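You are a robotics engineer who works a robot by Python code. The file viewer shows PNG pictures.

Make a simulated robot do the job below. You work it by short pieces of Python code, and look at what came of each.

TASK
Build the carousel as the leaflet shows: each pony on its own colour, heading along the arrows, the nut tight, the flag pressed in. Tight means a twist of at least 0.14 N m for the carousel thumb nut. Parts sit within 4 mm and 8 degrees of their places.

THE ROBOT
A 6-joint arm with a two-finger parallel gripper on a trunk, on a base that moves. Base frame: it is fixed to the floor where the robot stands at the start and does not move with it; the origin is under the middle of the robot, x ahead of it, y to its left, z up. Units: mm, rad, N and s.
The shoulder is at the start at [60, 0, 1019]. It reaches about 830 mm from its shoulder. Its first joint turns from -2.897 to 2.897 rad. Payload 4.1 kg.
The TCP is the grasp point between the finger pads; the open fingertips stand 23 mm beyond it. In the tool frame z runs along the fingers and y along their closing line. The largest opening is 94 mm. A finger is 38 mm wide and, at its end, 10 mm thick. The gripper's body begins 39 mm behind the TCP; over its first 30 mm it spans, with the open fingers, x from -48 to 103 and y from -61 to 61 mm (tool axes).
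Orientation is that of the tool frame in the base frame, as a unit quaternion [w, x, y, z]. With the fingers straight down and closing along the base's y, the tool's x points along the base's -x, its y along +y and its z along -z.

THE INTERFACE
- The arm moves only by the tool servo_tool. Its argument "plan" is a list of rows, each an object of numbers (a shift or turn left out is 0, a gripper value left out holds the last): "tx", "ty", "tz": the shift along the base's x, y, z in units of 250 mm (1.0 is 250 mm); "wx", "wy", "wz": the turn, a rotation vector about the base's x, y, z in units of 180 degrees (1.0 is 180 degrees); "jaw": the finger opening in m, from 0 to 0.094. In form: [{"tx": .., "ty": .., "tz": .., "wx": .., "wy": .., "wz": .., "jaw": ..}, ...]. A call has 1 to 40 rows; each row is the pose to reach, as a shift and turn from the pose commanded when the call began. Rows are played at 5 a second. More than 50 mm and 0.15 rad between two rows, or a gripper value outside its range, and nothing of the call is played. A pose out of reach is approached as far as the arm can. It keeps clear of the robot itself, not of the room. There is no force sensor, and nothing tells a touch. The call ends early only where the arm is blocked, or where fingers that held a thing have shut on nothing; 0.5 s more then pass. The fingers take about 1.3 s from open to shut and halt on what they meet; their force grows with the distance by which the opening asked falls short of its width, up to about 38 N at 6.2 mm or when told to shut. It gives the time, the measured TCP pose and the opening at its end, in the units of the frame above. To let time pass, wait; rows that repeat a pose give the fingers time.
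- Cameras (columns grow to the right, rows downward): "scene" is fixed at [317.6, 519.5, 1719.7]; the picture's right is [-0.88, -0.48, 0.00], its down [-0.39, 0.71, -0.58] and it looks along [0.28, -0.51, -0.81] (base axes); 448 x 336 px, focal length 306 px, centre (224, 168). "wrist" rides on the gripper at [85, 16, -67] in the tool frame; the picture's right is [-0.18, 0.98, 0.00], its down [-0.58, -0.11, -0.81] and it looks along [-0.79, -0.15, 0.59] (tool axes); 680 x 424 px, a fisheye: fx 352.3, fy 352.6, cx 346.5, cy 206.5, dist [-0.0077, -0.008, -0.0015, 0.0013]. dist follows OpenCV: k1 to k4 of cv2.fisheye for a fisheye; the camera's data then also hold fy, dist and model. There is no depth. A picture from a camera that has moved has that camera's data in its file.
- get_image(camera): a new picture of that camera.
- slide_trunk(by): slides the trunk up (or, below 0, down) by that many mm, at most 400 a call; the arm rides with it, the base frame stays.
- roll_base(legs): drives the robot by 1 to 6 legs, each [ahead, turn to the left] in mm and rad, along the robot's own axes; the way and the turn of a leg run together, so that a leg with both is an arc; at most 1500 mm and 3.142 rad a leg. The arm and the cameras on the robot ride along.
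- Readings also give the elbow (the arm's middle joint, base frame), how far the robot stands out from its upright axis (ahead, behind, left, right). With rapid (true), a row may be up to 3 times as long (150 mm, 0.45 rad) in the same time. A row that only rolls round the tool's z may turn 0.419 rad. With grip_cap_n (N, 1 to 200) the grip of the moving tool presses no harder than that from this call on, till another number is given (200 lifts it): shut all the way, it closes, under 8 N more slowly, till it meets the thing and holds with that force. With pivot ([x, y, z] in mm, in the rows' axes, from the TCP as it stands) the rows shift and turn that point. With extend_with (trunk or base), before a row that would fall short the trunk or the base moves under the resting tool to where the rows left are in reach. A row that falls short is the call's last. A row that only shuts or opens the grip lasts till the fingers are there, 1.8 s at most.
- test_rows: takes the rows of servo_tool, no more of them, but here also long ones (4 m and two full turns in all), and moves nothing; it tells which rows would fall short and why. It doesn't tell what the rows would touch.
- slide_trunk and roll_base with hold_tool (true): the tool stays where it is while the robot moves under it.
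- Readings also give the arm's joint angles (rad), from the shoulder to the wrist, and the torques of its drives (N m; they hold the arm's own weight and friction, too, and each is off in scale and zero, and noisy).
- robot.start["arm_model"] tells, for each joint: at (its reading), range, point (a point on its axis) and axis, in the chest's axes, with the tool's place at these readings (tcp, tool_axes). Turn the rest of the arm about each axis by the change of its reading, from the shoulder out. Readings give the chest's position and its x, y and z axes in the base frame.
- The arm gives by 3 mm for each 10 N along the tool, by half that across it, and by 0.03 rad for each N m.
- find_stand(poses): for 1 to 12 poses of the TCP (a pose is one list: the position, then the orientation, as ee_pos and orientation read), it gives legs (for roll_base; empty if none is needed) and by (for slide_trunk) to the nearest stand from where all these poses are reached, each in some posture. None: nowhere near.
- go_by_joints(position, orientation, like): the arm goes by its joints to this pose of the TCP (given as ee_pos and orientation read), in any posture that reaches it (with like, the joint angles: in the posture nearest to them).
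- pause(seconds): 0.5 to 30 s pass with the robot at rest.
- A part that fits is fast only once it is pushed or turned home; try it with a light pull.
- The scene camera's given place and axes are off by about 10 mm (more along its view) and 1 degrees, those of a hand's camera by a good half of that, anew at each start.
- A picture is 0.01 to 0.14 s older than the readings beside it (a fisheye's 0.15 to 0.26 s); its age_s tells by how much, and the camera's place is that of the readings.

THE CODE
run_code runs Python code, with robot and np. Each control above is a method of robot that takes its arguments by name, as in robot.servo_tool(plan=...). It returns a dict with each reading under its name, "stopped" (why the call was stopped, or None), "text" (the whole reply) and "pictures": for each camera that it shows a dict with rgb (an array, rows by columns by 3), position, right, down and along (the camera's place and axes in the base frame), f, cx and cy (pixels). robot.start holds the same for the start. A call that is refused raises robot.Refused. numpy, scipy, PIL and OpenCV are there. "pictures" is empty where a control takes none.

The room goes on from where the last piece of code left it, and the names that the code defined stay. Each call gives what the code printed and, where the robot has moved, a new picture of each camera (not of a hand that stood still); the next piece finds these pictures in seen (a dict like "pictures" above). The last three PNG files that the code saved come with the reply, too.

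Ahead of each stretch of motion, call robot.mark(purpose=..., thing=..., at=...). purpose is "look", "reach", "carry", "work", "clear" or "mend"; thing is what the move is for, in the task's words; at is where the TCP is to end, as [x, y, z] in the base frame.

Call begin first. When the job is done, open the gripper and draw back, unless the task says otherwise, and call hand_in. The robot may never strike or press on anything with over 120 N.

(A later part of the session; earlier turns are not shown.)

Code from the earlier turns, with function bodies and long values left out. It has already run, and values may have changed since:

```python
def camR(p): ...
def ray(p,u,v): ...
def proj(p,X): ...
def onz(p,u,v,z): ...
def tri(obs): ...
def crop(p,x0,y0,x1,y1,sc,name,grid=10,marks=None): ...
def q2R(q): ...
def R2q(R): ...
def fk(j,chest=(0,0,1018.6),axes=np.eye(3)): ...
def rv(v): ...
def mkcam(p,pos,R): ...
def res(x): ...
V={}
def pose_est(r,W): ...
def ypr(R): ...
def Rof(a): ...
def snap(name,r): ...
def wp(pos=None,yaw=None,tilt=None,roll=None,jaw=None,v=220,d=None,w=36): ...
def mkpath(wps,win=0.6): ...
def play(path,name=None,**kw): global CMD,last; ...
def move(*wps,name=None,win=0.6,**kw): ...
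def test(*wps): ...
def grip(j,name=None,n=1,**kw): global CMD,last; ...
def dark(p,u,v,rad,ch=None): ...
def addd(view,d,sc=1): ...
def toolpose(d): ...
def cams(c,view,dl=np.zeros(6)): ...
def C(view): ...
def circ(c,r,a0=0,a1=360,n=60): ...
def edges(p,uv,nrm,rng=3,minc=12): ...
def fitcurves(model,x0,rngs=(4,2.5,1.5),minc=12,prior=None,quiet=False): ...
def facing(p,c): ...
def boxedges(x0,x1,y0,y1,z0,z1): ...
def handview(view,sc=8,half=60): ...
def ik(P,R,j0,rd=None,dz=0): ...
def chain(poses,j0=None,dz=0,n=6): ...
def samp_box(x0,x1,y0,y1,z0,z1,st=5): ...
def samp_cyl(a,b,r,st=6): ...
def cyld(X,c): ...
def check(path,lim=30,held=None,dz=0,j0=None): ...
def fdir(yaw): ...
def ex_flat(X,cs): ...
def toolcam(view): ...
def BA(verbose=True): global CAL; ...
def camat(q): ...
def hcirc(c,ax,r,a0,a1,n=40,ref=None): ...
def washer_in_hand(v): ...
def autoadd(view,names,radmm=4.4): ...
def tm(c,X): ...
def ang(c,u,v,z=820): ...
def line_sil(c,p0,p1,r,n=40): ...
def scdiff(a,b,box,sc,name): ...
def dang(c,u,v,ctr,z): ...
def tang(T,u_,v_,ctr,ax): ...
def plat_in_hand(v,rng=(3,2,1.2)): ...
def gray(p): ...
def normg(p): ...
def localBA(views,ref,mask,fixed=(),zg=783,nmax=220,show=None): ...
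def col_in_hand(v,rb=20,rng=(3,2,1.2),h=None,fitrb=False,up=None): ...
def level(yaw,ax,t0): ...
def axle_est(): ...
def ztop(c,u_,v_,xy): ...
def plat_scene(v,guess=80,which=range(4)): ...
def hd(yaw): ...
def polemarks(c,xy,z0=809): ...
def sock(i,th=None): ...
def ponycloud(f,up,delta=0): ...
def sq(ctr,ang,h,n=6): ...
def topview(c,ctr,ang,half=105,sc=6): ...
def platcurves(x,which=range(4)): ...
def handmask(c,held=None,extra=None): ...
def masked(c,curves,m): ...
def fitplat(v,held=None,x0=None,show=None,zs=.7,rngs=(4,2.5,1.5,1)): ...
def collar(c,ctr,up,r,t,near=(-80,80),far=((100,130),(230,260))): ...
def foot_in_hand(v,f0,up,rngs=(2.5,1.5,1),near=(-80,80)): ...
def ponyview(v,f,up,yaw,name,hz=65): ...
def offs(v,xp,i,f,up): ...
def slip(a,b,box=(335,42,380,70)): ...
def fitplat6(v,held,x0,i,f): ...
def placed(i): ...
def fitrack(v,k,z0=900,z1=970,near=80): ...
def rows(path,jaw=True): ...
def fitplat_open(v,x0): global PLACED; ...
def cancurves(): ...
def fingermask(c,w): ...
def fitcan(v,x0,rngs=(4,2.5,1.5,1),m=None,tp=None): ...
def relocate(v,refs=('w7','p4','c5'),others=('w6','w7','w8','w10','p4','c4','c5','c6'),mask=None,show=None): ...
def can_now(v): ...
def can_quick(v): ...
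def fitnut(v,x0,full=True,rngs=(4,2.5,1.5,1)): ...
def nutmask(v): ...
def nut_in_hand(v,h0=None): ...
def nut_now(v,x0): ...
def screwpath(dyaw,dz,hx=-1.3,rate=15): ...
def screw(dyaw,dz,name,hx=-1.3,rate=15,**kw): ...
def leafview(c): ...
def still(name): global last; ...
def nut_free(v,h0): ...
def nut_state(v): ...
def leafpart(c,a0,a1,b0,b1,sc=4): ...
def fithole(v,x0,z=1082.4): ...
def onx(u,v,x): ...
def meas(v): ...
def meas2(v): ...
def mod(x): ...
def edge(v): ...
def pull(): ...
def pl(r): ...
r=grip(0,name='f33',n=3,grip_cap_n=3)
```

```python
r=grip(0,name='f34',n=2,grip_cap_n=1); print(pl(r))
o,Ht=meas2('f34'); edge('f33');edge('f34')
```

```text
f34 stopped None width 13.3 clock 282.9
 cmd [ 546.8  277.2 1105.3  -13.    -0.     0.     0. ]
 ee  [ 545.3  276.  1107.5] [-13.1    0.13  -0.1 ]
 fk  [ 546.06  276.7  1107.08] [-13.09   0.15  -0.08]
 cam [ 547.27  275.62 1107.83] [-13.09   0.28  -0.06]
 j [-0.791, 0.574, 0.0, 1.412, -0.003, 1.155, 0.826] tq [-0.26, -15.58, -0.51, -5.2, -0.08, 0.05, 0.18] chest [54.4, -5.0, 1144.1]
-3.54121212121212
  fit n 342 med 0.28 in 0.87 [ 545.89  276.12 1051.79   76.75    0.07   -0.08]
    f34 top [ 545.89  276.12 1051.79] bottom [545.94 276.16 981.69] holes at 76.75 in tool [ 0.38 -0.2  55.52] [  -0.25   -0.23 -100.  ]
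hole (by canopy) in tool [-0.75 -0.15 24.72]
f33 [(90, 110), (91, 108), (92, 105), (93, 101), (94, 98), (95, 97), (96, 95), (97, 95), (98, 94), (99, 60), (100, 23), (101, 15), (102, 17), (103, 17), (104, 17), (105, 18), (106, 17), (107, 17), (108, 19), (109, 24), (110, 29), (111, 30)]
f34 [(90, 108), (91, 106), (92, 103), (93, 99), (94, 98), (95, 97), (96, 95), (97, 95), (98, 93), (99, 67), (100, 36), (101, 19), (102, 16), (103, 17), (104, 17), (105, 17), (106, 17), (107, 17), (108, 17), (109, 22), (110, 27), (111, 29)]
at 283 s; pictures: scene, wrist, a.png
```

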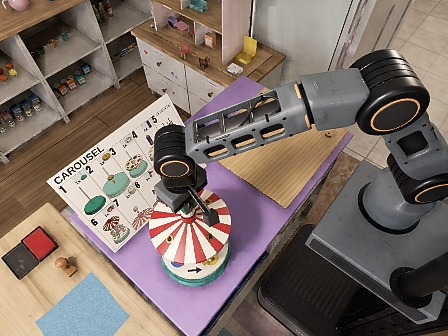

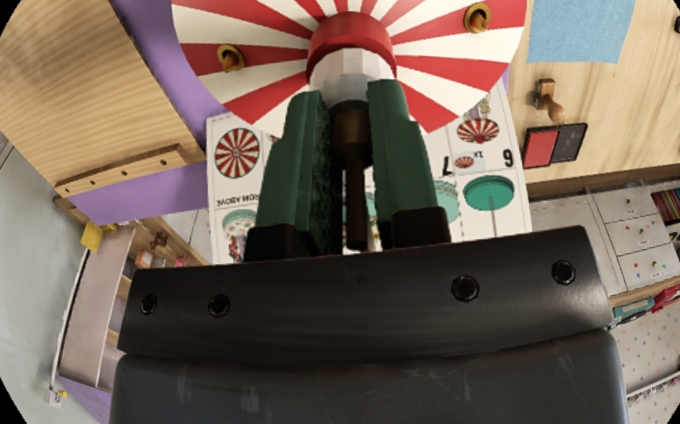

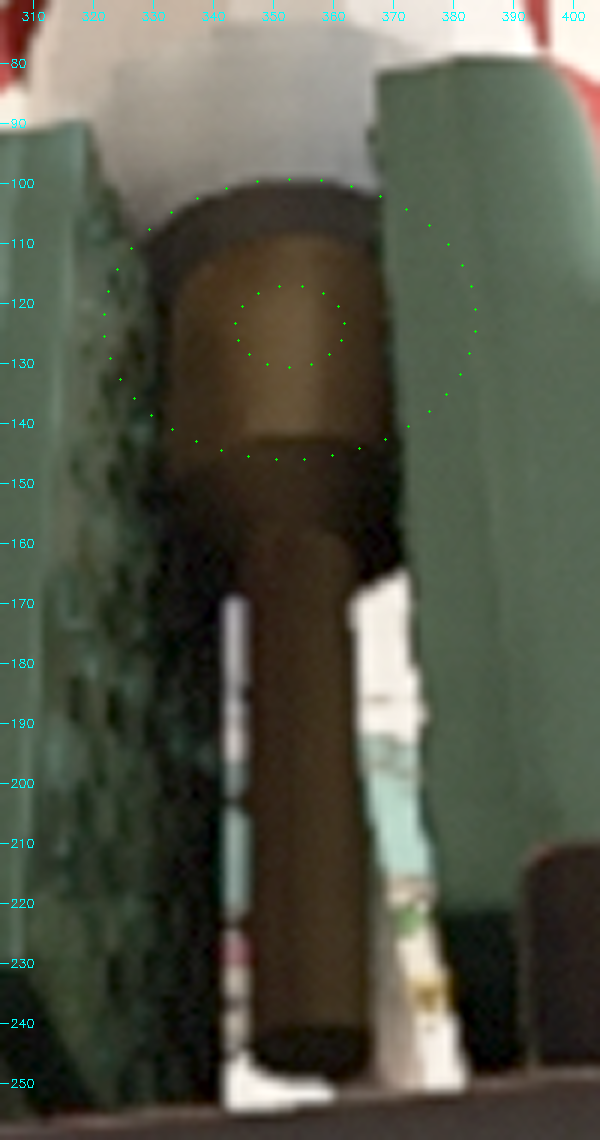

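```python
r=move(wp([546.8,277.2,1112.5],v=12),name='f35',win=0.4,grip_cap_n=1.5); print(pl(r))
still('f36'); print(pl(last))
o,Ht=meas2('f36')
def edge(v):
    im=C(v)['rgb'].astype(float); print(v,[(r_,*im[r_,350:356].mean(0).astype(int)[[0,2]].tolist()) for r_ in range(86,112)])
edge('f34');edge('f36')
```

```text
f35 stopped None width 13.8 clock 284.4
 cmd [ 546.8  277.2 1112.5  -13.    -0.     0.     0. ]
 ee  [ 547.   276.5 1112.5] [-13.1   -0.07  -0.35]
 fk  [ 546.51  277.56 1113.23] [-13.09   0.03  -0.21]
 cam [ 546.69  277.5  1112.97] [-13.09   0.07  -0.22]
 j [-0.792, 0.572, 0.0, 1.396, -0.003, 1.176, 0.827] tq [-0.02, -16.79, -0.28, -7.02, 0.09, -0.08, 0.18] chest [54.5, -5.0, 1144.1]
0.4263636363636354
f36 stopped None width 13.8 clock 284.9
 cmd [ 546.8  277.2 1112.5  -13.    -0.     0.     0. ]
 ee  [ 547.   276.5 1112.3] [-13.1   -0.09  -0.24]
 fk  [ 546.8   277.13 1113.18] [-13.15   0.02  -0.21]
 cam [ 546.8   277.39 1112.78] [-13.1    0.08  -0.21]
 j [-0.791, 0.572, 0.0, 1.396, -0.003, 1.176, 0.827] tq [-0.32, -17.08, -0.27, -6.65, 0.03, 0.03, 0.21] chest [54.5, -5.0, 1144.1]
0.15575757575757512
  fit n 333 med 0.29 in 0.87 [ 546.08  276.12 1052.12   76.72    0.05   -0.  ]
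    f36 top [ 546.08  276.12 1052.12] bottom [546.09 276.16 982.02] holes at 76.72 in tool [ 0.54 -0.85 60.81] [  -0.03   -0.43 -100.  ]
hole (by canopy) in tool [-0.5  -0.87 30.01]
f34 [(86, 122, 107), (87, 122, 107), (88, 120, 106), (89, 117, 103), (90, 114, 100), (91, 111, 99), (92, 108, 96), (93, 103, 93), (94, 102, 92), (95, 100, 91), (96, 99, 90), (97, 98, 90), (98, 96, 88), (99, 71, 63), (100, 40, 31), (101, 23, 15), (102, 20, 13), (103, 21, 14), (104, 21, 13), (105, 21, 14), (106, 21, 14), (107, 21, 13), (108, 23, 11), (109, 31, 13), (110, 39, 15), (111, 42, 15)]
f36 [(86, 131, 116), (87, 130, 115), (88, 131, 116), (89, 130, 115), (90, 117, 102), (91, 75, 60), (92, 63, 49), (93, 64, 50), (94, 64, 51), (95, 65, 52), (96, 63, 50), (97, 59, 47), (98, 55, 43), (99, 52, 42), (100, 50, 41), (101, 49, 42), (102, 48, 41), (103, 47, 40), (104, 48, 40), (105, 49, 38), (106, 55, 37), (107, 66, 38), (108, 77, 38), (109, 82, 36), (110, 83, 35), (111, 83, 35)]
at 285 s; pictures: scene, wrist, a.png
```

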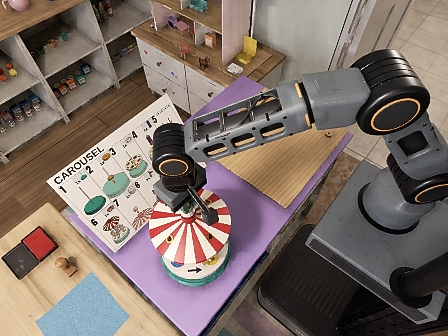

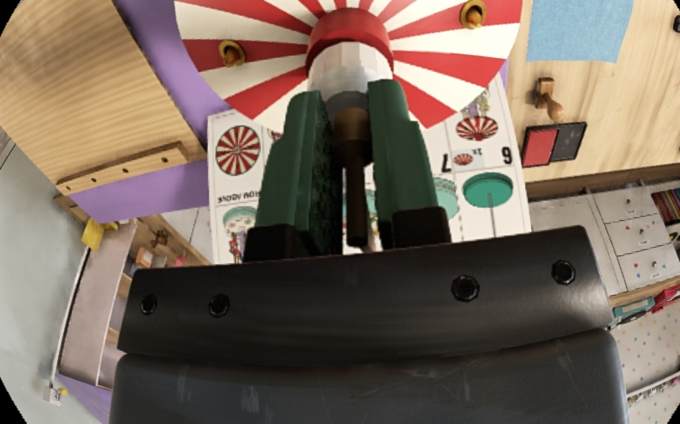

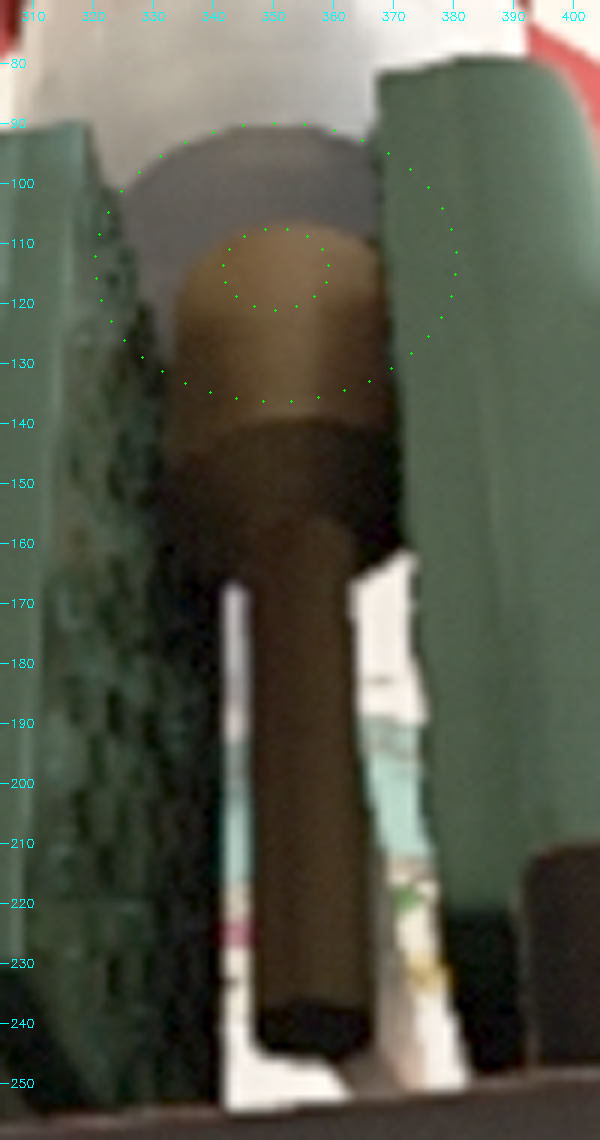

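```python
robot.mark(purpose='mend',thing='flag',at=[547,277,1123])
move(wp([546.8,277.2,1123.5],v=25),name='f37',win=0.4,grip_cap_n=200)
still('f38')
o,H=meas('f38')
g=(255*(C('f38')['rgb']/255)**0.6).astype(np.uint8); g2=(255*(C('f28')['rgb']/255)**0.6).astype(np.uint8)
crop(np.hstack([g2[:,320:390],g[:,320:390]]),0,80,140,260,6,'b.png',grid=10)
```

```text
f37 stopped None width 12.4 clock 286.2
 cmd [ 546.8  277.2 1123.5  -13.    -0.     0.     0. ]
 ee  [ 548.5  276.6 1122.5] [-13.1   -0.07  -0.35]
 fk  [ 547.91  276.71 1124.19] [-13.2   -0.02  -0.26]
 cam [ 548.96  277.01 1123.51] [-13.1   -0.03  -0.22]
 j [-0.789, 0.564, 0.0, 1.375, -0.003, 1.206, 0.826] tq [0.16, -17.26, -0.36, -7.1, -0.12, 0.28, 0.17] chest [54.6, -4.9, 1144.1]
f38 stopped None width 12.4 clock 286.7
 cmd [ 546.8  277.2 1123.5  -13.    -0.     0.     0. ]
 ee  [ 548.5  276.7 1122.6] [-13.1   -0.07  -0.35]
 fk  [ 547.91  276.8  1124.15] [-13.2   -0.01  -0.27]
 cam [ 548.89  277.12 1123.54] [-13.1   -0.01  -0.21]
 j [-0.789, 0.564, 0.0, 1.375, -0.003, 1.206, 0.826] tq [0.35, -17.14, -0.49, -6.58, -0.07, 0.21, 0.19] chest [54.6, -4.8, 1144.1]
  fit n 340 med 0.3 in 0.89 [ 546.14  275.99 1051.84   76.72    0.05    0.2 ]
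    f38 top [ 546.14  275.99 1051.84] bottom [546.   276.02 981.74] holes at 76.72 in tool [ 1.8  -0.96 71.88] [  -0.15   -0.48 -100.  ]
  fit n 30 med 0.11 in 1.0 [547.25 275.93   3.19]
hole [ 547.25  275.93 1082.64] in tool [ 0.72 -0.91 41.08]
at 287 s; pictures: scene, wrist, a.png, b.png
```

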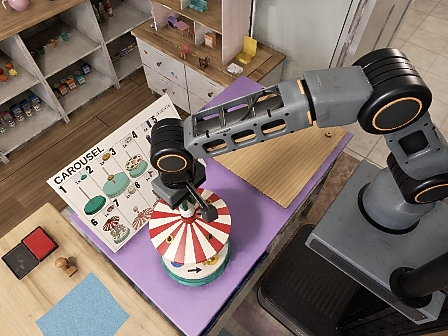

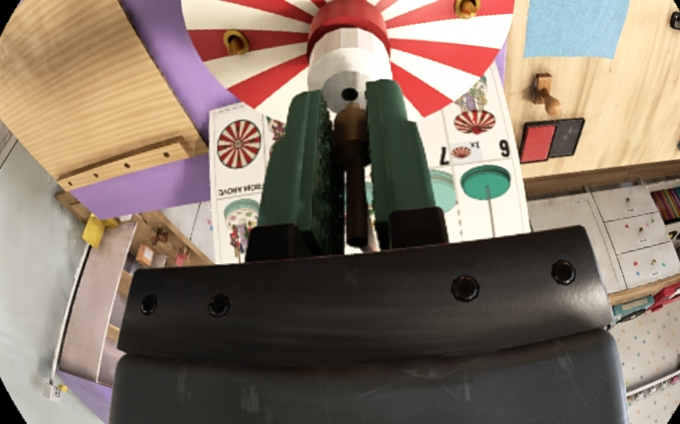

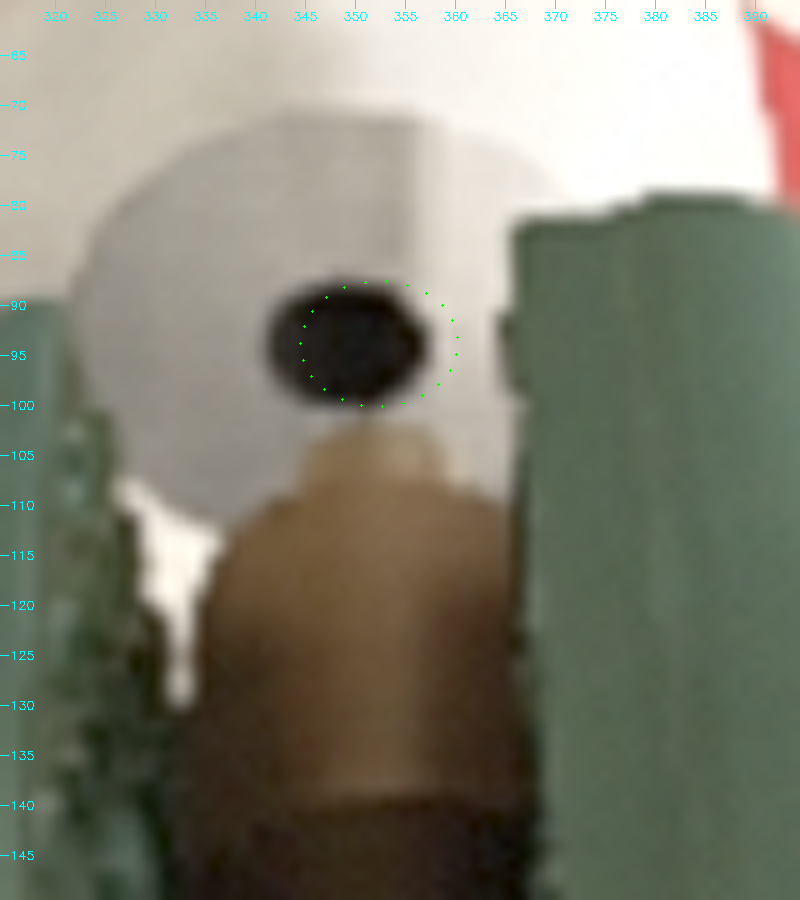

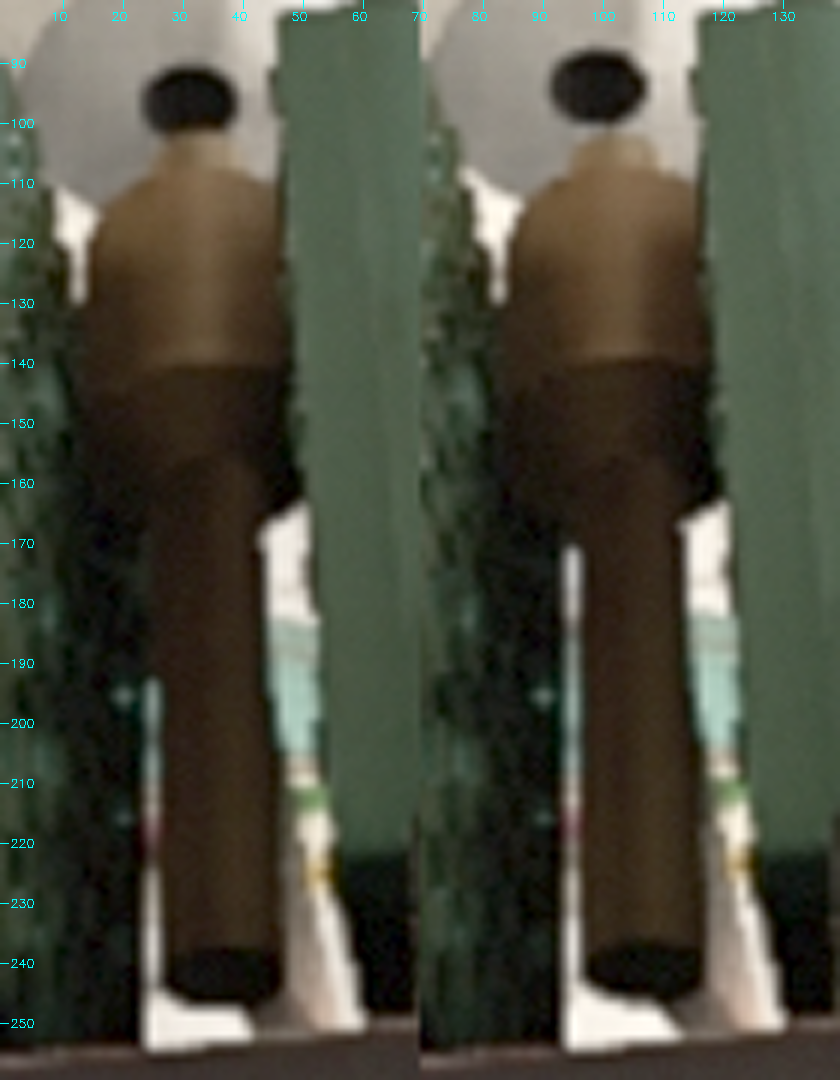

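```python
robot.mark(purpose='work',thing='flag',at=[547,277,1107])
r=move(wp([546.2,277.0,1111.5],v=28),name='f39',win=0.4)
if r['joint torques'][1]<-15.3:
    move(wp([546.6,277.2,1096.0],v=18),name='f40',win=0.4)
still('f41')
o,Ht=meas2('f41')
edge('f23');edge('f41'); print(pl(last))
```

```text
f39 stopped None width 12.4 clock 288.0
 cmd [ 546.2  277.  1111.5  -13.    -0.     0.     0. ]
 ee  [ 546.4  276.  1110.9] [-13.1   -0.07  -0.35]
 fk  [ 545.67  276.49 1111.76] [-13.09  -0.01  -0.27]
 cam [ 545.62  276.5  1110.55] [-13.03   0.06  -0.2 ]
 j [-0.791, 0.569, 0.0, 1.405, -0.003, 1.171, 0.826] tq [0.3, -17.4, -0.39, -6.2, -0.1, 0.17, 0.18] chest [54.6, -4.8, 1144.1]
f40 stopped None width 12.4 clock 289.6
 cmd [ 546.6  277.2 1096.   -13.    -0.     0.     0. ]
 ee  [ 547.2  276.2 1107.5] [-12.97   0.33   0.15]
 fk  [ 545.58  276.61 1107.9 ] [-13.11   0.38   0.21]
 cam [ 546.61  275.73 1107.28] [-13.13   0.32   0.35]
 j [-0.789, 0.576, 0.0, 1.408, -0.002, 1.152, 0.824] tq [0.81, -4.85, -0.32, 1.22, -0.49, -0.02, 0.26] chest [52.1, -5.3, 1143.9]
f41 stopped None width 12.4 clock 290.1
 cmd [ 546.6  277.2 1096.   -13.    -0.     0.     0. ]
 ee  [ 547.2  276.1 1107.5] [-13.21   0.3    0.38]
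 fk  [ 545.25  276.65 1107.56] [-13.16   0.37   0.36]
 cam [ 546.65  275.63 1107.29] [-13.16   0.35   0.48]
 j [-0.789, 0.574, 0.0, 1.412, 0.0, 1.148, 0.824] tq [1.08, -4.7, -0.56, 1.19, -0.45, 0.03, 0.16] chest [52.2, -5.3, 1143.8]
  fit n 339 med 0.29 in 0.91 [ 545.65  276.37 1051.29   76.72    0.26    0.27]
    f41 top [ 545.65  276.37 1051.29] bottom [545.46 276.55 981.19] holes at 76.72 in tool [ 0.62 -0.42 56.19] [ -0.93   0.5  -99.99]
hole (by canopy) in tool [-0.6  -0.11 25.4 ]
f23 [(86, 125, 110), (87, 124, 110), (88, 121, 107), (89, 119, 105), (90, 115, 102), (91, 113, 101), (92, 111, 99), (93, 110, 99), (94, 112, 100), (95, 111, 100), (96, 111, 100), (97, 103, 94), (98, 66, 58), (99, 40, 33), (100, 29, 22), (101, 28, 22), (102, 27, 21), (103, 29, 22), (104, 31, 24), (105, 29, 23), (106, 28, 21), (107, 30, 18), (108, 36, 17), (109, 40, 16), (110, 42, 15), (111, 43, 15)]
f41 [(86, 126, 111), (87, 124, 109), (88, 120, 107), (89, 118, 105), (90, 115, 103), (91, 112, 101), (92, 110, 99), (93, 110, 99), (94, 110, 100), (95, 111, 101), (96, 112, 102), (97, 104, 96), (98, 65, 57), (99, 37, 31), (100, 26, 21), (101, 25, 19), (102, 25, 20), (103, 25, 21), (104, 28, 24), (105, 27, 22), (106, 27, 19), (107, 29, 16), (108, 36, 17), (109, 40, 15), (110, 42, 14), (111, 42, 15)]
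-24.1030303030303
at 290 s; pictures: scene, wrist, a.png
```

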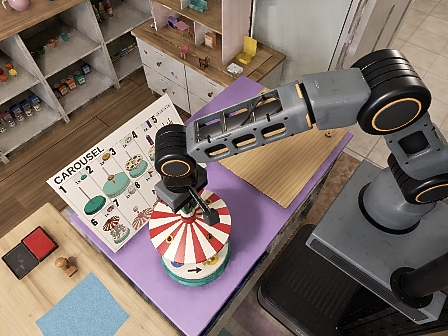

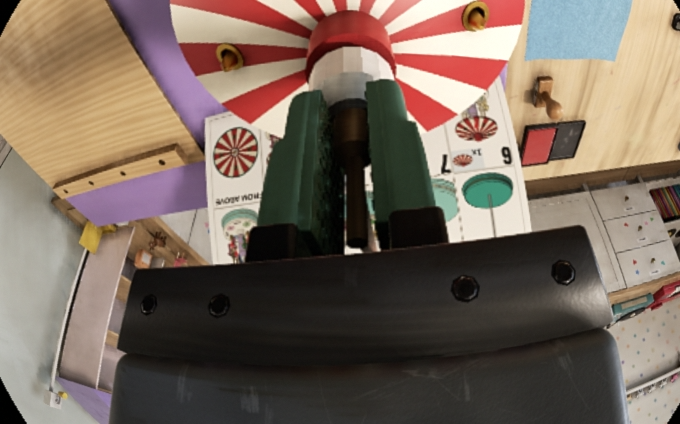

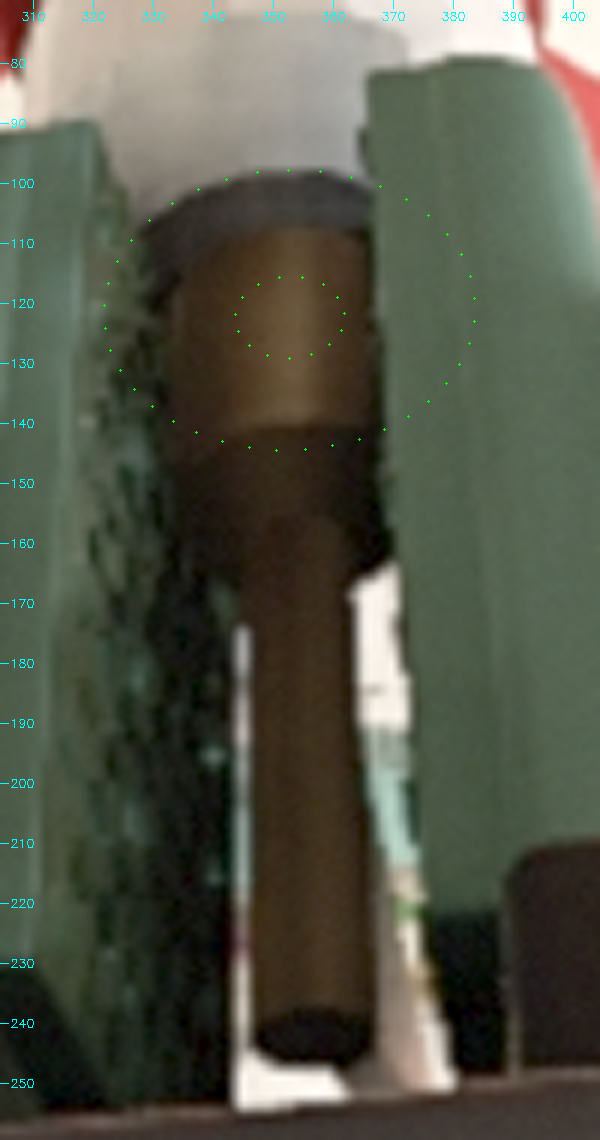

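```python
r=move(wp([546.7,277.3,1104.3],v=22),name='f42',win=0.4); print(pl(r))
r=grip(19,name='f43'); print(pl(r))
assert r['width']>16
r=move(wp([546.8,277.2,1109.0],v=22),name='f44',win=0.3); print(pl(r))
still('f45')
o,Ht=meas2('f45'); edge('f41');edge('f45')
```

```text
f42 stopped None width 12.4 clock 291.1
 cmd [ 546.7  277.3 1104.3  -13.    -0.     0.     0. ]
 ee  [ 547.3  276.2 1107.5] [-13.21   0.21   0.14]
 fk  [ 547.66  275.92 1108.9 ] [-13.15   0.18   0.15]
 cam [ 546.04  276.29 1107.76] [-13.08   0.2    0.14]
 j [-0.789, 0.572, 0.0, 1.412, 0.0, 1.154, 0.824] tq [1.14, -13.0, -0.69, -4.59, -0.39, 0.22, 0.22] chest [55.5, -5.5, 1144.7]
-7.045454545454545
f43 stopped None width 19.6 clock 291.9
 cmd [ 546.7  277.3 1104.3  -13.    -0.     0.    19. ]
 ee  [ 547.6  274.3 1106. ] [-13.1   -0.11  -0.01]
 fk  [ 548.27  276.1  1103.78] [-13.17  -0.05  -0.08]
 cam [ 548.72  275.65 1104.9 ] [-13.16  -0.    -0.03]
 j [-0.787, 0.578, 0.0, 1.41, 0.0, 1.155, 0.822] tq [0.67, -14.61, -0.51, -5.24, -0.1, 0.48, 0.2] chest [55.3, -4.4, 1142.4]
-4.45060606060606
f44 stopped None width 19.4 clock 292.8
 cmd [ 546.8  277.2 1109.   -13.    -0.     0.    19. ]
 ee  [ 546.3  276.7 1108. ] [-13.21  -0.2   -0.25]
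 fk  [ 547.94  277.11 1107.83] [-13.16  -0.13  -0.15]
 cam [ 546.81  277.58 1107.14] [-13.19  -0.14  -0.16]
 j [-0.789, 0.576, 0.0, 1.401, 0.0, 1.168, 0.824] tq [-0.26, -16.87, -0.48, -6.76, -0.05, 0.31, 0.19] chest [55.4, -4.5, 1142.5]
0.11242424242424362
f45 stopped None width 19.4 clock 293.3
 cmd [ 546.8  277.2 1109.   -13.    -0.     0.    19. ]
 ee  [ 546.3  276.7 1108. ] [-13.21  -0.09  -0.24]
 fk  [ 547.94  277.21 1107.83] [-13.16  -0.13  -0.15]
 cam [ 546.83  277.6  1107.15] [-13.19  -0.13  -0.14]
 j [-0.789, 0.576, 0.0, 1.401, 0.0, 1.168, 0.824] tq [-0.33, -17.41, -0.37, -6.18, -0.05, 0.29, 0.22] chest [55.4, -4.4, 1142.5]
  fit n 327 med 0.29 in 0.88 [ 546.38  276.49 1050.81   76.75    0.05    0.  ]
    f45 top [ 546.38  276.49 1050.81] bottom [546.38 276.53 980.71] holes at 76.75 in tool [ 0.7  -0.74 56.92] [   0.19   -0.35 -100.  ]
hole (by canopy) in tool [-0.27 -0.73 26.12]
f41 [(86, 126, 111), (87, 124, 109), (88, 120, 107), (89, 118, 105), (90, 115, 103), (91, 112, 101), (92, 110, 99), (93, 110, 99), (94, 110, 100), (95, 111, 101), (96, 112, 102), (97, 104, 96), (98, 65, 57), (99, 37, 31), (100, 26, 21), (101, 25, 19), (102, 25, 20), (103, 25, 21), (104, 28, 24), (105, 27, 22), (106, 27, 19), (107, 29, 16), (108, 36, 17), (109, 40, 15), (110, 42, 14), (111, 42, 15)]
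f45 [(86, 138, 122), (87, 136, 121), (88, 133, 119), (89, 132, 117), (90, 131, 116), (91, 132, 117), (92, 130, 115), (93, 130, 115), (94, 132, 117), (95, 132, 118), (96, 97, 86), (97, 46, 37), (98, 38, 31), (99, 38, 31), (100, 36, 28), (101, 36, 28), (102, 36, 29), (103, 37, 29), (104, 37, 27), (105, 39, 25), (106, 44, 23), (107, 51, 23), (108, 54, 22), (109, 57, 22), (110, 57, 23), (111, 59, 24)]
at 293 s; pictures: scene, wrist, a.png
```

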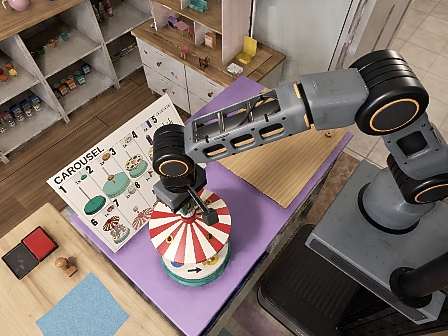

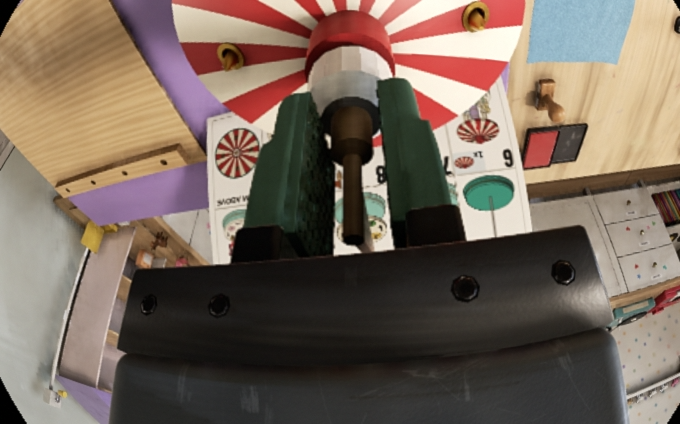

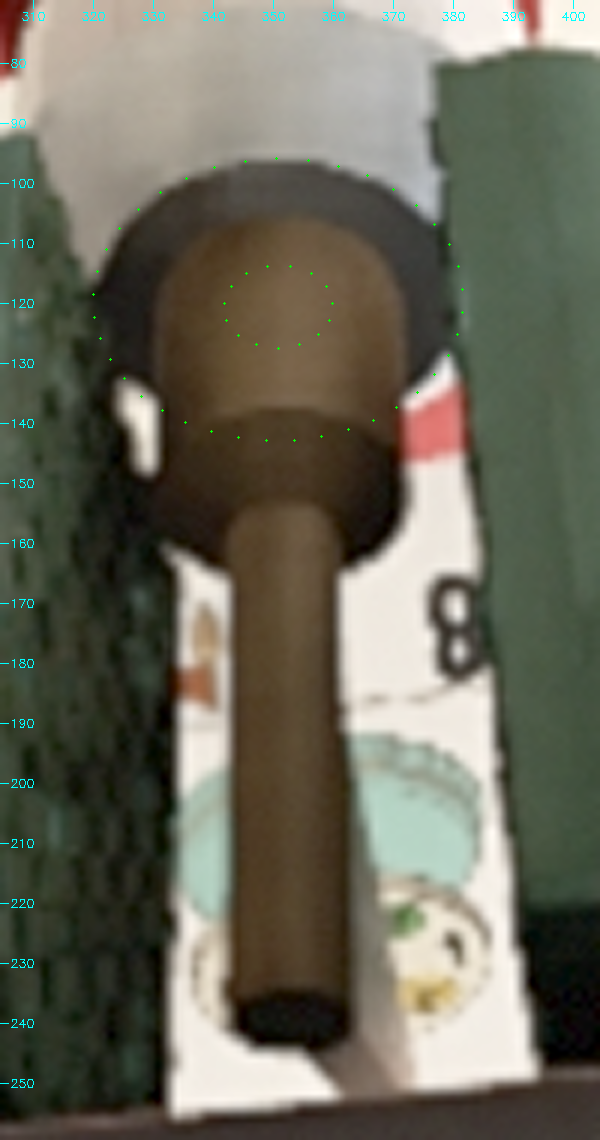

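```python
r=grip(0,name='f46',grip_cap_n=1); print(pl(r))
o,Ht=meas2('f46'); edge('f46')
```

```text
f46 stopped None width 13.7 clock 294.3
 cmd [ 546.8  277.2 1109.   -13.    -0.     0.     0. ]
 ee  [ 546.4  275.3 1108.8] [-13.21  -0.1   -0.13]
 fk  [ 548.44  276.16 1107.42] [-13.27  -0.06  -0.08]
 cam [ 546.83  276.27 1108.51] [-13.17   0.01   0.02]
 j [-0.787, 0.574, 0.0, 1.405, 0.0, 1.164, 0.824] tq [-0.23, -16.94, -0.32, -5.83, 0.02, 0.71, 0.19] chest [55.6, -4.4, 1142.5]
-1.2266666666666648
  fit n 344 med 0.28 in 0.87 [ 546.25  276.25 1051.15   76.68    0.15    0.02]
    f46 top [ 546.25  276.25 1051.15] bottom [546.24 276.36 981.05] holes at 76.68 in tool [ 1.42 -0.03 56.77] [   0.04   -0.26 -100.  ]
hole (by canopy) in tool [ 0.42  0.03 25.97]
f46 [(86, 122, 108), (87, 119, 107), (88, 118, 105), (89, 116, 103), (90, 115, 103), (91, 115, 104), (92, 113, 103), (93, 110, 100), (94, 104, 95), (95, 61, 54), (96, 35, 28), (97, 34, 29), (98, 35, 30), (99, 35, 30), (100, 35, 30), (101, 37, 31), (102, 37, 30), (103, 39, 27), (104, 40, 20), (105, 42, 18), (106, 44, 17), (107, 45, 15), (108, 47, 17), (109, 50, 19), (110, 50, 19), (111, 53, 21)]
at 294 s; pictures: scene, wrist, a.png
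```

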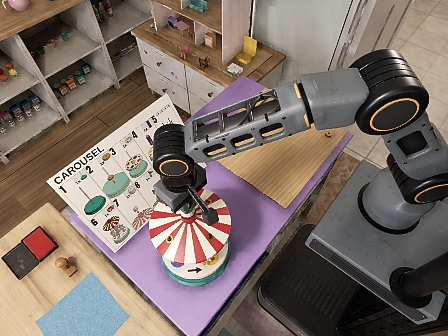

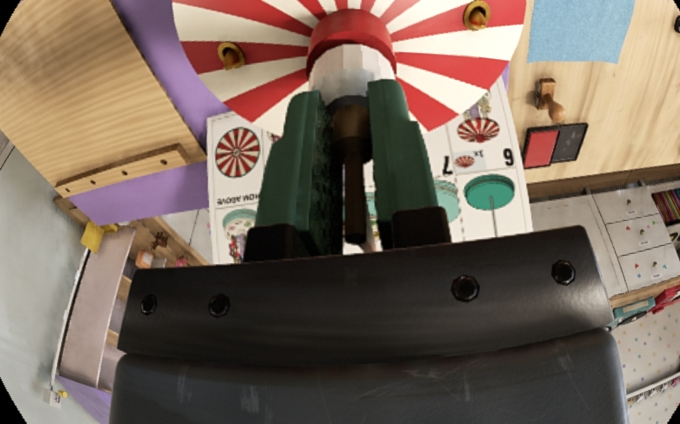

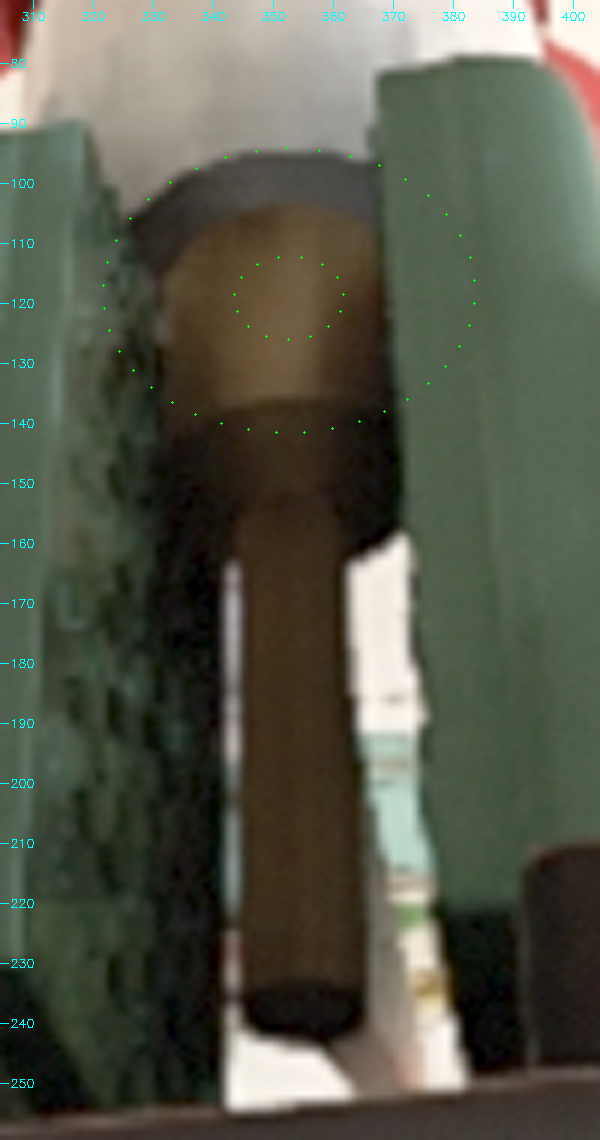

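```python
r=move(wp([546.7,277.2,1114.0],v=10),name='f47',win=0.4); print(pl(r))
still('f48'); print(pl(last))
o,Ht=meas2('f48')
im=C('f48')['rgb'].astype(float); print([(r_,*im[r_,350:356].mean(0).astype(int)[[0,2]].tolist()) for r_ in range(82,112)])
```

```text
f47 stopped None width 13.7 clock 295.7
 cmd [ 546.7  277.2 1114.   -13.    -0.     0.     0. ]
 ee  [ 546.7  275.4 1114. ] [-13.21  -0.1   -0.13]
 fk  [ 547.34  276.81 1112.43] [-13.16  -0.13  -0.16]
 cam [ 546.75  276.63 1113.14] [-13.09  -0.07  -0.13]
 j [-0.789, 0.569, 0.0, 1.398, 0.0, 1.178, 0.824] tq [0.28, -17.14, -0.57, -6.75, -0.09, 0.34, 0.15] chest [55.4, -4.4, 1142.5]
0.36727272727272836
f48 stopped None width 13.7 clock 296.2
 cmd [ 546.7  277.2 1114.   -13.    -0.     0.     0. ]
 ee  [ 546.7  275.4 1114. ] [-13.21  -0.1   -0.13]
 fk  [ 547.34  276.81 1112.43] [-13.16  -0.13  -0.16]
 cam [ 546.75  276.62 1113.13] [-13.1   -0.07  -0.13]
 j [-0.789, 0.569, 0.0, 1.398, 0.0, 1.178, 0.824] tq [0.02, -16.77, -0.52, -6.72, -0.04, 0.31, 0.18] chest [55.4, -4.4, 1142.5]
-0.048181818181818464
  fit n 339 med 0.29 in 0.88 [ 546.28  276.89 1050.86   76.71   -0.      0.19]
    f48 top [ 546.28  276.89 1050.86] bottom [546.14 276.89 980.76] holes at 76.71 in tool [ 0.77  0.36 62.02] [   0.01   -0.21 -100.  ]
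hole (by canopy) in tool [-0.21  0.38 31.22]
[(82, 147, 127), (83, 149, 129), (84, 150, 130), (85, 149, 130), (86, 132, 115), (87, 95, 80), (88, 74, 61), (89, 70, 58), (90, 70, 59), (91, 66, 55), (92, 66, 55), (93, 65, 55), (94, 63, 53), (95, 62, 51), (96, 60, 49), (97, 58, 48), (98, 57, 47), (99, 56, 47), (100, 56, 47), (101, 55, 45), (102, 56, 41), (103, 66, 40), (104, 80, 41), (105, 85, 39), (106, 84, 37), (107, 83, 35), (108, 84, 36), (109, 85, 37), (110, 84, 37), (111, 81, 34)]
at 296 s; pictures: scene, wrist, a.png
```

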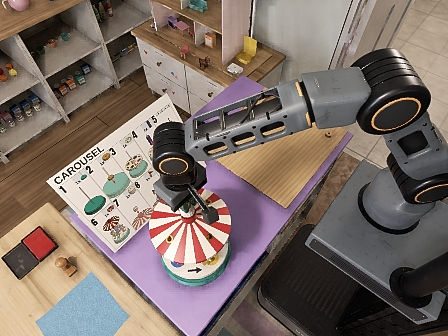

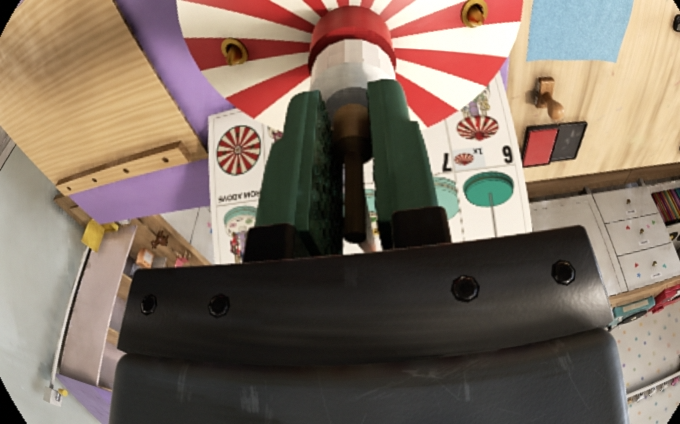

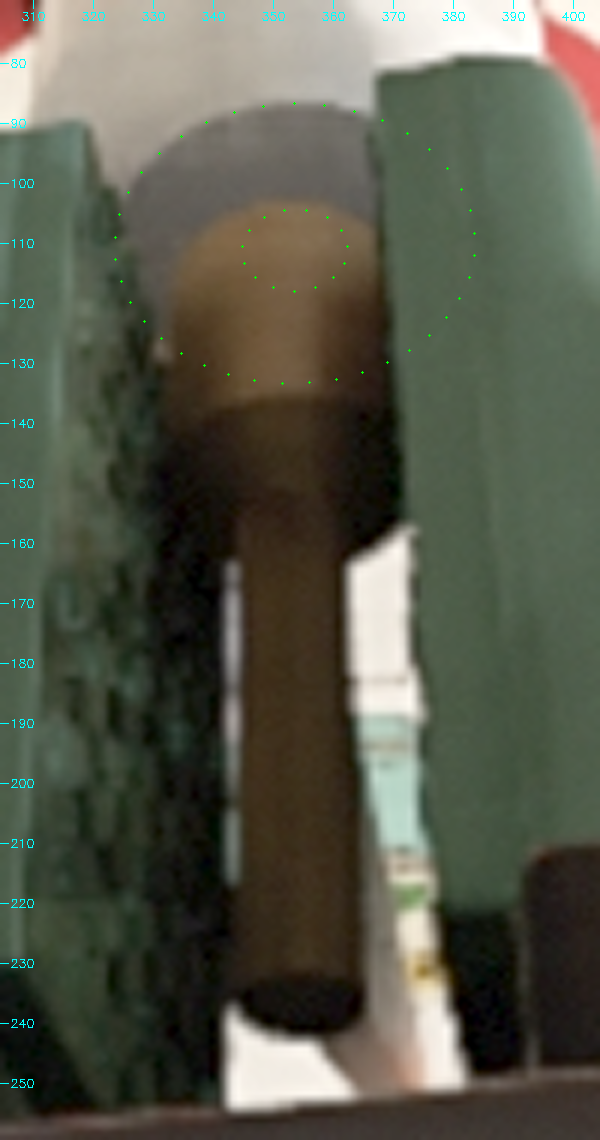

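```python
import io,contextlib
from scipy.ndimage import gaussian_filter1d as g1
def sub(prof,off,sign):
    d=g1(prof.astype(float),0.9,order=1)*sign; i=int(np.argmax(d[2:-2]))+2
    return off+i+0.5*(d[i-1]-d[i+1])/(d[i-1]-2*d[i]+d[i+1])
res={}
for v in ['f12','f14','f16','f17','f18','f23','f25','f26','f31','f33','f34','f36','f41','f43','f45','f46','f48']:
    c=C(v)
    with contextlib.redirect_stdout(io.StringIO()):
        o=fitcan(v,[546.2,276.3,1051.7,76.75,0,0],rngs=(5,3,2,1),tp=20)
    H=o[0][:3]+[1.03,-0.14,30.8]; a=facing(c,H)
    im=c['rgb'].astype(float)**0.6
    # nut top near arc
    def mod(x): return [(c,circ([x[0],x[1],H[2]],10.9,a-28,a+28,n=30))]
    xn=fitcurves(mod,H[:2],rngs=(2,1.5,1),minc=4,quiet=True,prior=lambda x:(x-H[:2])*1.0)
    u=proj(c,circ([H[0],H[1],H[2]],10.9,a,a,n=1))[0]; cc_=int(round(u[0]))
    rn=sub(im[int(u[1])-6:int(u[1])+7,cc_-4:cc_+5].mean((1,2)),int(u[1])-6,-1)
    rb=sub(im[130:148,cc_-4:cc_+5,0].mean(1),130,-1)
    rm=sub(im[228:244,353:360,0].mean(1),228,-1)
    cr=[sub(im[r0:r0+8,357:370].mean((0,2)),357,1) for r0 in(170,)]
    cl=[sub(im[r0:r0+8,343 if v not in('f45','f43') else 338:352].mean((0,2)),343 if v not in('f45','f43') else 338,-1) for r0 in(226,)]
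    # rigid prediction, with x refined from the nut's edge
    Pn=onz(c,u[0],rn,H[2]); dirn=np.r_[np.cos(np.radians(a)),np.sin(np.radians(a)),0]; H2=H+dirn*((Pn-H)@dirn-10.9)
    pb=proj(c,H2+7*dirn+[0,0,17.7])[1]; pm=proj(c,H2+2.8*dirn+[0,0,48.4])[1]
    S_=[proj(c,X) for _,X in line_sil(c,H2+[0,0,20],H2+[0,0,48],2.8)]; S_.sort(key=lambda s:s[:,0].mean())
    pr=np.interp(173.5,S_[1][:,1],S_[1][:,0]); pl_=np.interp(229.5,S_[0][:,1],S_[0][:,0])
    t=V[v]['r']['joint torques']
    print(v,'nut in tool',(c['R'].T@(H2-c['P'])).round(2),'px: barrel row %+.2f  mast row %+.2f  col low %+.2f col high %+.2f'%(rb-pb,rm-pm,cr[0]-pr,cl[0]-pl_),'| pull %.1f j0 %.1f j4 %.2f j5 %.2f'%(pl(V[v]['r']),t[0],t[4],t[5]))
```

```text
Traceback (most recent call last):
  File "code134", line 16, in <module>
    u=proj(c,circ([H[0],H[1],H[2]],10.9,a,a,n=1))[0]; cc_=int(round(u[0]))
                                                                    ~^^^
IndexError: invalid index to scalar variable.
at 296 s; pictures: none, as the robot has not moved
```

```python
def rigid(v):
    c=C(v)
    with contextlib.redirect_stdout(io.StringIO()):
        o=fitcan(v,[546.2,276.3,1051.7,76.75,0,0],rngs=(5,3,2,1),tp=20)
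    H=o[0][:3]+[1.03,-0.14,30.8]; a=facing(c,H)
    im=c['rgb'].astype(float)**0.6
    dirn=np.r_[np.cos(np.radians(a)),np.sin(np.radians(a)),0]
    u=proj(c,H+10.9*dirn); cc_=int(round(u[0]))
    rn=sub(im[int(u[1])-6:int(u[1])+7,cc_-4:cc_+5].mean((1,2)),int(u[1])-6,-1)
    rb=sub(im[130:152,cc_-4:cc_+5,0].mean(1),130,-1)
    rm=sub(im[226:247,353:360,0].mean(1),226,-1)
    cr=sub(im[170:178,357:370].mean((0,2)),357,1)
    l0=341 if v not in('f45','f43') else 338
    cl=sub(im[226:234,l0:352].mean((0,2)),l0,-1)
    Pn=onz(c,u[0],rn,H[2]); H2=H+dirn*((Pn-H)@dirn-10.9)
    pb=proj(c,H2+7*dirn+[0,0,17.7])[1]; pm=proj(c,H2+2.8*dirn+[0,0,48.4])[1]
    S_=[proj(c,X) for _,X in line_sil(c,H2+[0,0,20],H2+[0,0,48],2.8)]; S_.sort(key=lambda s:s[:,0].mean())
    pr=np.interp(173.5,S_[1][:,1],S_[1][:,0]); pl_=np.interp(229.5,S_[0][:,1],S_[0][:,0])
    t=V[v]['r']['joint torques']
    print(v,'nut in tool',(c['R'].T@(H2-c['P'])).round(2),'px: barrel row %+.2f  mast row %+.2f  col low %+.2f col high %+.2f'%(rb-pb,rm-pm,cr-pr,cl-pl_),'| pull %.1f j0 %.1f j4 %.2f j5 %.2f'%(pl(V[v]['r']),t[0],t[4],t[5]))
for v in ['f12','f13','f14','f15','f16','f17','f18','f22','f23','f24','f25','f26','f30','f31','f32','f33','f34','f36','f40','f41','f42','f43','f44','f45','f46','f48']:
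    rigid(v)
```

```text
f12 nut in tool [-0.14  0.23 29.66] px: barrel row +8.41  mast row +15.41  col low -0.40 col high +0.12 | pull 1.4 j0 1.3 j4 -0.44 j5 0.01
f13 nut in tool [-0.86 -0.1  25.56] px: barrel row -2.62  mast row +0.16  col low +0.04 col high -0.02 | pull -18.5 j0 1.2 j4 -0.46 j5 0.08
f14 nut in tool [-0.87 -0.09 25.57] px: barrel row -2.66  mast row +0.14  col low +0.02 col high -0.19 | pull -17.9 j0 1.2 j4 -0.42 j5 0.02
f15 nut in tool [-0.91 -0.24 25.61] px: barrel row -2.56  mast row +0.43  col low +0.97 col high +1.36 | pull 3.6 j0 1.8 j4 -0.42 j5 0.29
f16 nut in tool [-0.9  -0.13 25.57] px: barrel row -2.54  mast row +0.40  col low +0.56 col high +0.82 | pull 2.8 j0 1.3 j4 -0.50 j5 0.15
f17 nut in tool [-0.88 -0.17 25.57] px: barrel row -2.62  mast row +0.29  col low +0.73 col high +1.11 | pull 6.3 j0 0.4 j4 -0.17 j5 0.22
f18 nut in tool [-0.6  -0.17 28.01] px: barrel row +3.62  mast row +8.91  col low +0.98 col high +1.60 | pull 1.3 j0 0.2 j4 -0.09 j5 0.32
f22 nut in tool [-0.86 -0.09 25.57] px: barrel row -2.70  mast row -0.01  col low +0.13 col high +0.08 | pull -16.0 j0 -0.1 j4 0.05 j5 0.12
f23 nut in tool [-0.83 -0.06 25.53] px: barrel row -2.69  mast row -0.13  col low +0.01 col high +0.01 | pull -16.5 j0 0.3 j4 0.07 j5 0.06
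f24 nut in tool [-0.86 -0.14 25.55] px: barrel row -2.66  mast row +0.12  col low +0.50 col high +0.68 | pull -2.5 j0 -0.2 j4 -0.11 j5 0.16
f25 nut in tool [-0.83 -0.17 25.51] px: barrel row -2.66  mast row +0.11  col low +0.65 col high +1.02 | pull -3.5 j0 0.3 j4 -0.17 j5 0.27
f26 nut in tool [-0.97 -0.37 28.13] px: barrel row +2.99  mast row +8.55  col low +1.32 col high +1.85 | pull -1.0 j0 0.2 j4 -0.05 j5 0.27
f30 nut in tool [-0.91 -0.1  25.34] px: barrel row -3.13  mast row -0.21  col low -0.06 col high -0.47 | pull -25.6 j0 -0.1 j4 -0.07 j5 0.01
f31 nut in tool [-0.76 -0.14 24.8 ] px: barrel row -2.63  mast row +0.41  col low +0.17 col high -0.17 | pull -24.9 j0 -0.1 j4 0.07 j5 0.08
f32 nut in tool [-0.76 -0.25 24.85] px: barrel row -2.47  mast row +0.78  col low +0.98 col high +1.21 | pull -3.6 j0 -0.2 j4 0.00 j5 0.18
f33 nut in tool [-0.71 -0.37 24.74] px: barrel row -2.54  mast row +0.60  col low +1.61 col high +1.84 | pull -3.3 j0 0.0 j4 -0.01 j5 0.17
f34 nut in tool [-0.85 -0.11 24.72] px: barrel row -2.80  mast row +0.24  col low +0.42 col high +0.37 | pull -3.5 j0 -0.3 j4 -0.08 j5 0.05
f36 nut in tool [-0.77 -0.89 30.04] px: barrel row +6.41  mast row +13.35  col low +3.40 col high +4.25 | pull 0.2 j0 -0.3 j4 0.03 j5 0.03
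f40 nut in tool [-0.79 -0.09 25.63] px: barrel row -3.32  mast row -0.12  col low +0.10 col high +0.11 | pull -24.0 j0 0.8 j4 -0.49 j5 -0.02
f41 nut in tool [-0.77 -0.14 25.49] px: barrel row -2.79  mast row +0.11  col low +0.14 col high -0.13 | pull -24.1 j0 1.1 j4 -0.45 j5 0.03
f42 nut in tool [-0.75 -0.2  25.54] px: barrel row -2.54  mast row +0.31  col low +0.72 col high +0.89 | pull -7.0 j0 1.1 j4 -0.39 j5 0.22
f43 nut in tool [ 0.24  0.26 22.74] px: barrel row -3.27  mast row +0.08  col low +0.47 col high +0.21 | pull -4.5 j0 0.7 j4 -0.10 j5 0.48
f44 nut in tool [-0.67 -0.56 24.77] px: barrel row -3.56  mast row -0.01  col low +0.41 col high -0.06 | pull 0.1 j0 -0.3 j4 -0.05 j5 0.31
f45 nut in tool [-0.43 -0.73 26.13] px: barrel row -3.10  mast row +0.31  col low +0.15 col high +0.10 | pull -0.2 j0 -0.3 j4 -0.05 j5 0.29
f46 nut in tool [ 0.1   0.06 26.02] px: barrel row -3.32  mast row -0.48  col low -0.74 col high -0.26 | pull -1.2 j0 -0.2 j4 0.02 j5 0.71
f48 nut in tool [-0.22  0.33 31.24] px: barrel row +6.74  mast row +14.77  col low -1.63 col high +6.05 | pull -0.0 j0 0.0 j4 -0.04 j5 0.31
at 296 s; pictures: none, as the robot has not moved
```

```python
robot.mark(purpose='mend',thing='flag',at=[547,277,1125])
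move(wp([546.7,277.2,1125.0],v=25),name='f49',win=0.4,grip_cap_n=200)
still('f50')
o,H=meas('f50')
g=(255*(C('f50')['rgb']/255)**0.6).astype(np.uint8); g2=(255*(C('f28')['rgb']/255)**0.6).astype(np.uint8)
crop(np.hstack([g2[:,320:390],g[:,320:390]]),0,80,140,260,6,'b.png',grid=10)
for v in('f28','f38','f45','f50'):
    im=C(v)['rgb'].astype(float)**0.6
    print(v,sub(im[128:150,348:357,0].mean(1),128,-1),sub(im[224:245,353:360,0].mean(1),224,-1))
```

```text
f49 stopped None width 12.7 clock 297.5
 cmd [ 546.7  277.2 1125.   -13.    -0.     0.     0. ]
 ee  [ 548.6  274.9 1125.6] [-13.21  -0.09  -0.24]
 fk  [ 548.26  276.07 1123.9 ] [-13.27  -0.09  -0.11]
 cam [ 547.15  274.98 1125.26] [-13.13  -0.05  -0.12]
 j [-0.787, 0.559, 0.0, 1.379, 0.0, 1.206, 0.824] tq [-0.01, -16.81, -0.09, -6.53, -0.01, 0.33, 0.21] chest [55.4, -4.5, 1142.5]
f50 stopped None width 12.7 clock 298.0
 cmd [ 546.7  277.2 1125.   -13.    -0.     0.     0. ]
 ee  [ 548.6  275.  1125.5] [-13.21  -0.09  -0.24]
 fk  [ 548.26  276.17 1123.86] [-13.27  -0.09  -0.12]
 cam [ 547.15  275.08 1125.16] [-13.13  -0.05  -0.12]
 j [-0.787, 0.559, 0.0, 1.379, 0.0, 1.206, 0.824] tq [-0.09, -16.7, -0.19, -6.23, -0.09, 0.24, 0.23] chest [55.4, -4.4, 1142.5]
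  fit n 336 med 0.27 in 0.89 [ 546.76  276.09 1051.04   76.74    0.22    0.24]
    f50 top [ 546.76  276.09 1051.04] bottom [546.59 276.25 980.95] holes at 76.74 in tool [ 1.3   0.25 73.41] [  -0.14   -0.42 -100.  ]
  fit n 30 med 0.19 in 1.0 [547.57 276.1    3.16]
hole [ 547.57  276.1  1081.84] in tool [ 0.55  0.36 42.61]
f28 140.0721409781934 237.30289040189936
f38 139.14621238546394 236.27270360075318
f45 137.37188705122455 234.54033945155663
f50 135.41158863828673 231.5383705865377
at 298 s; pictures: scene, wrist, a.png, b.png
```

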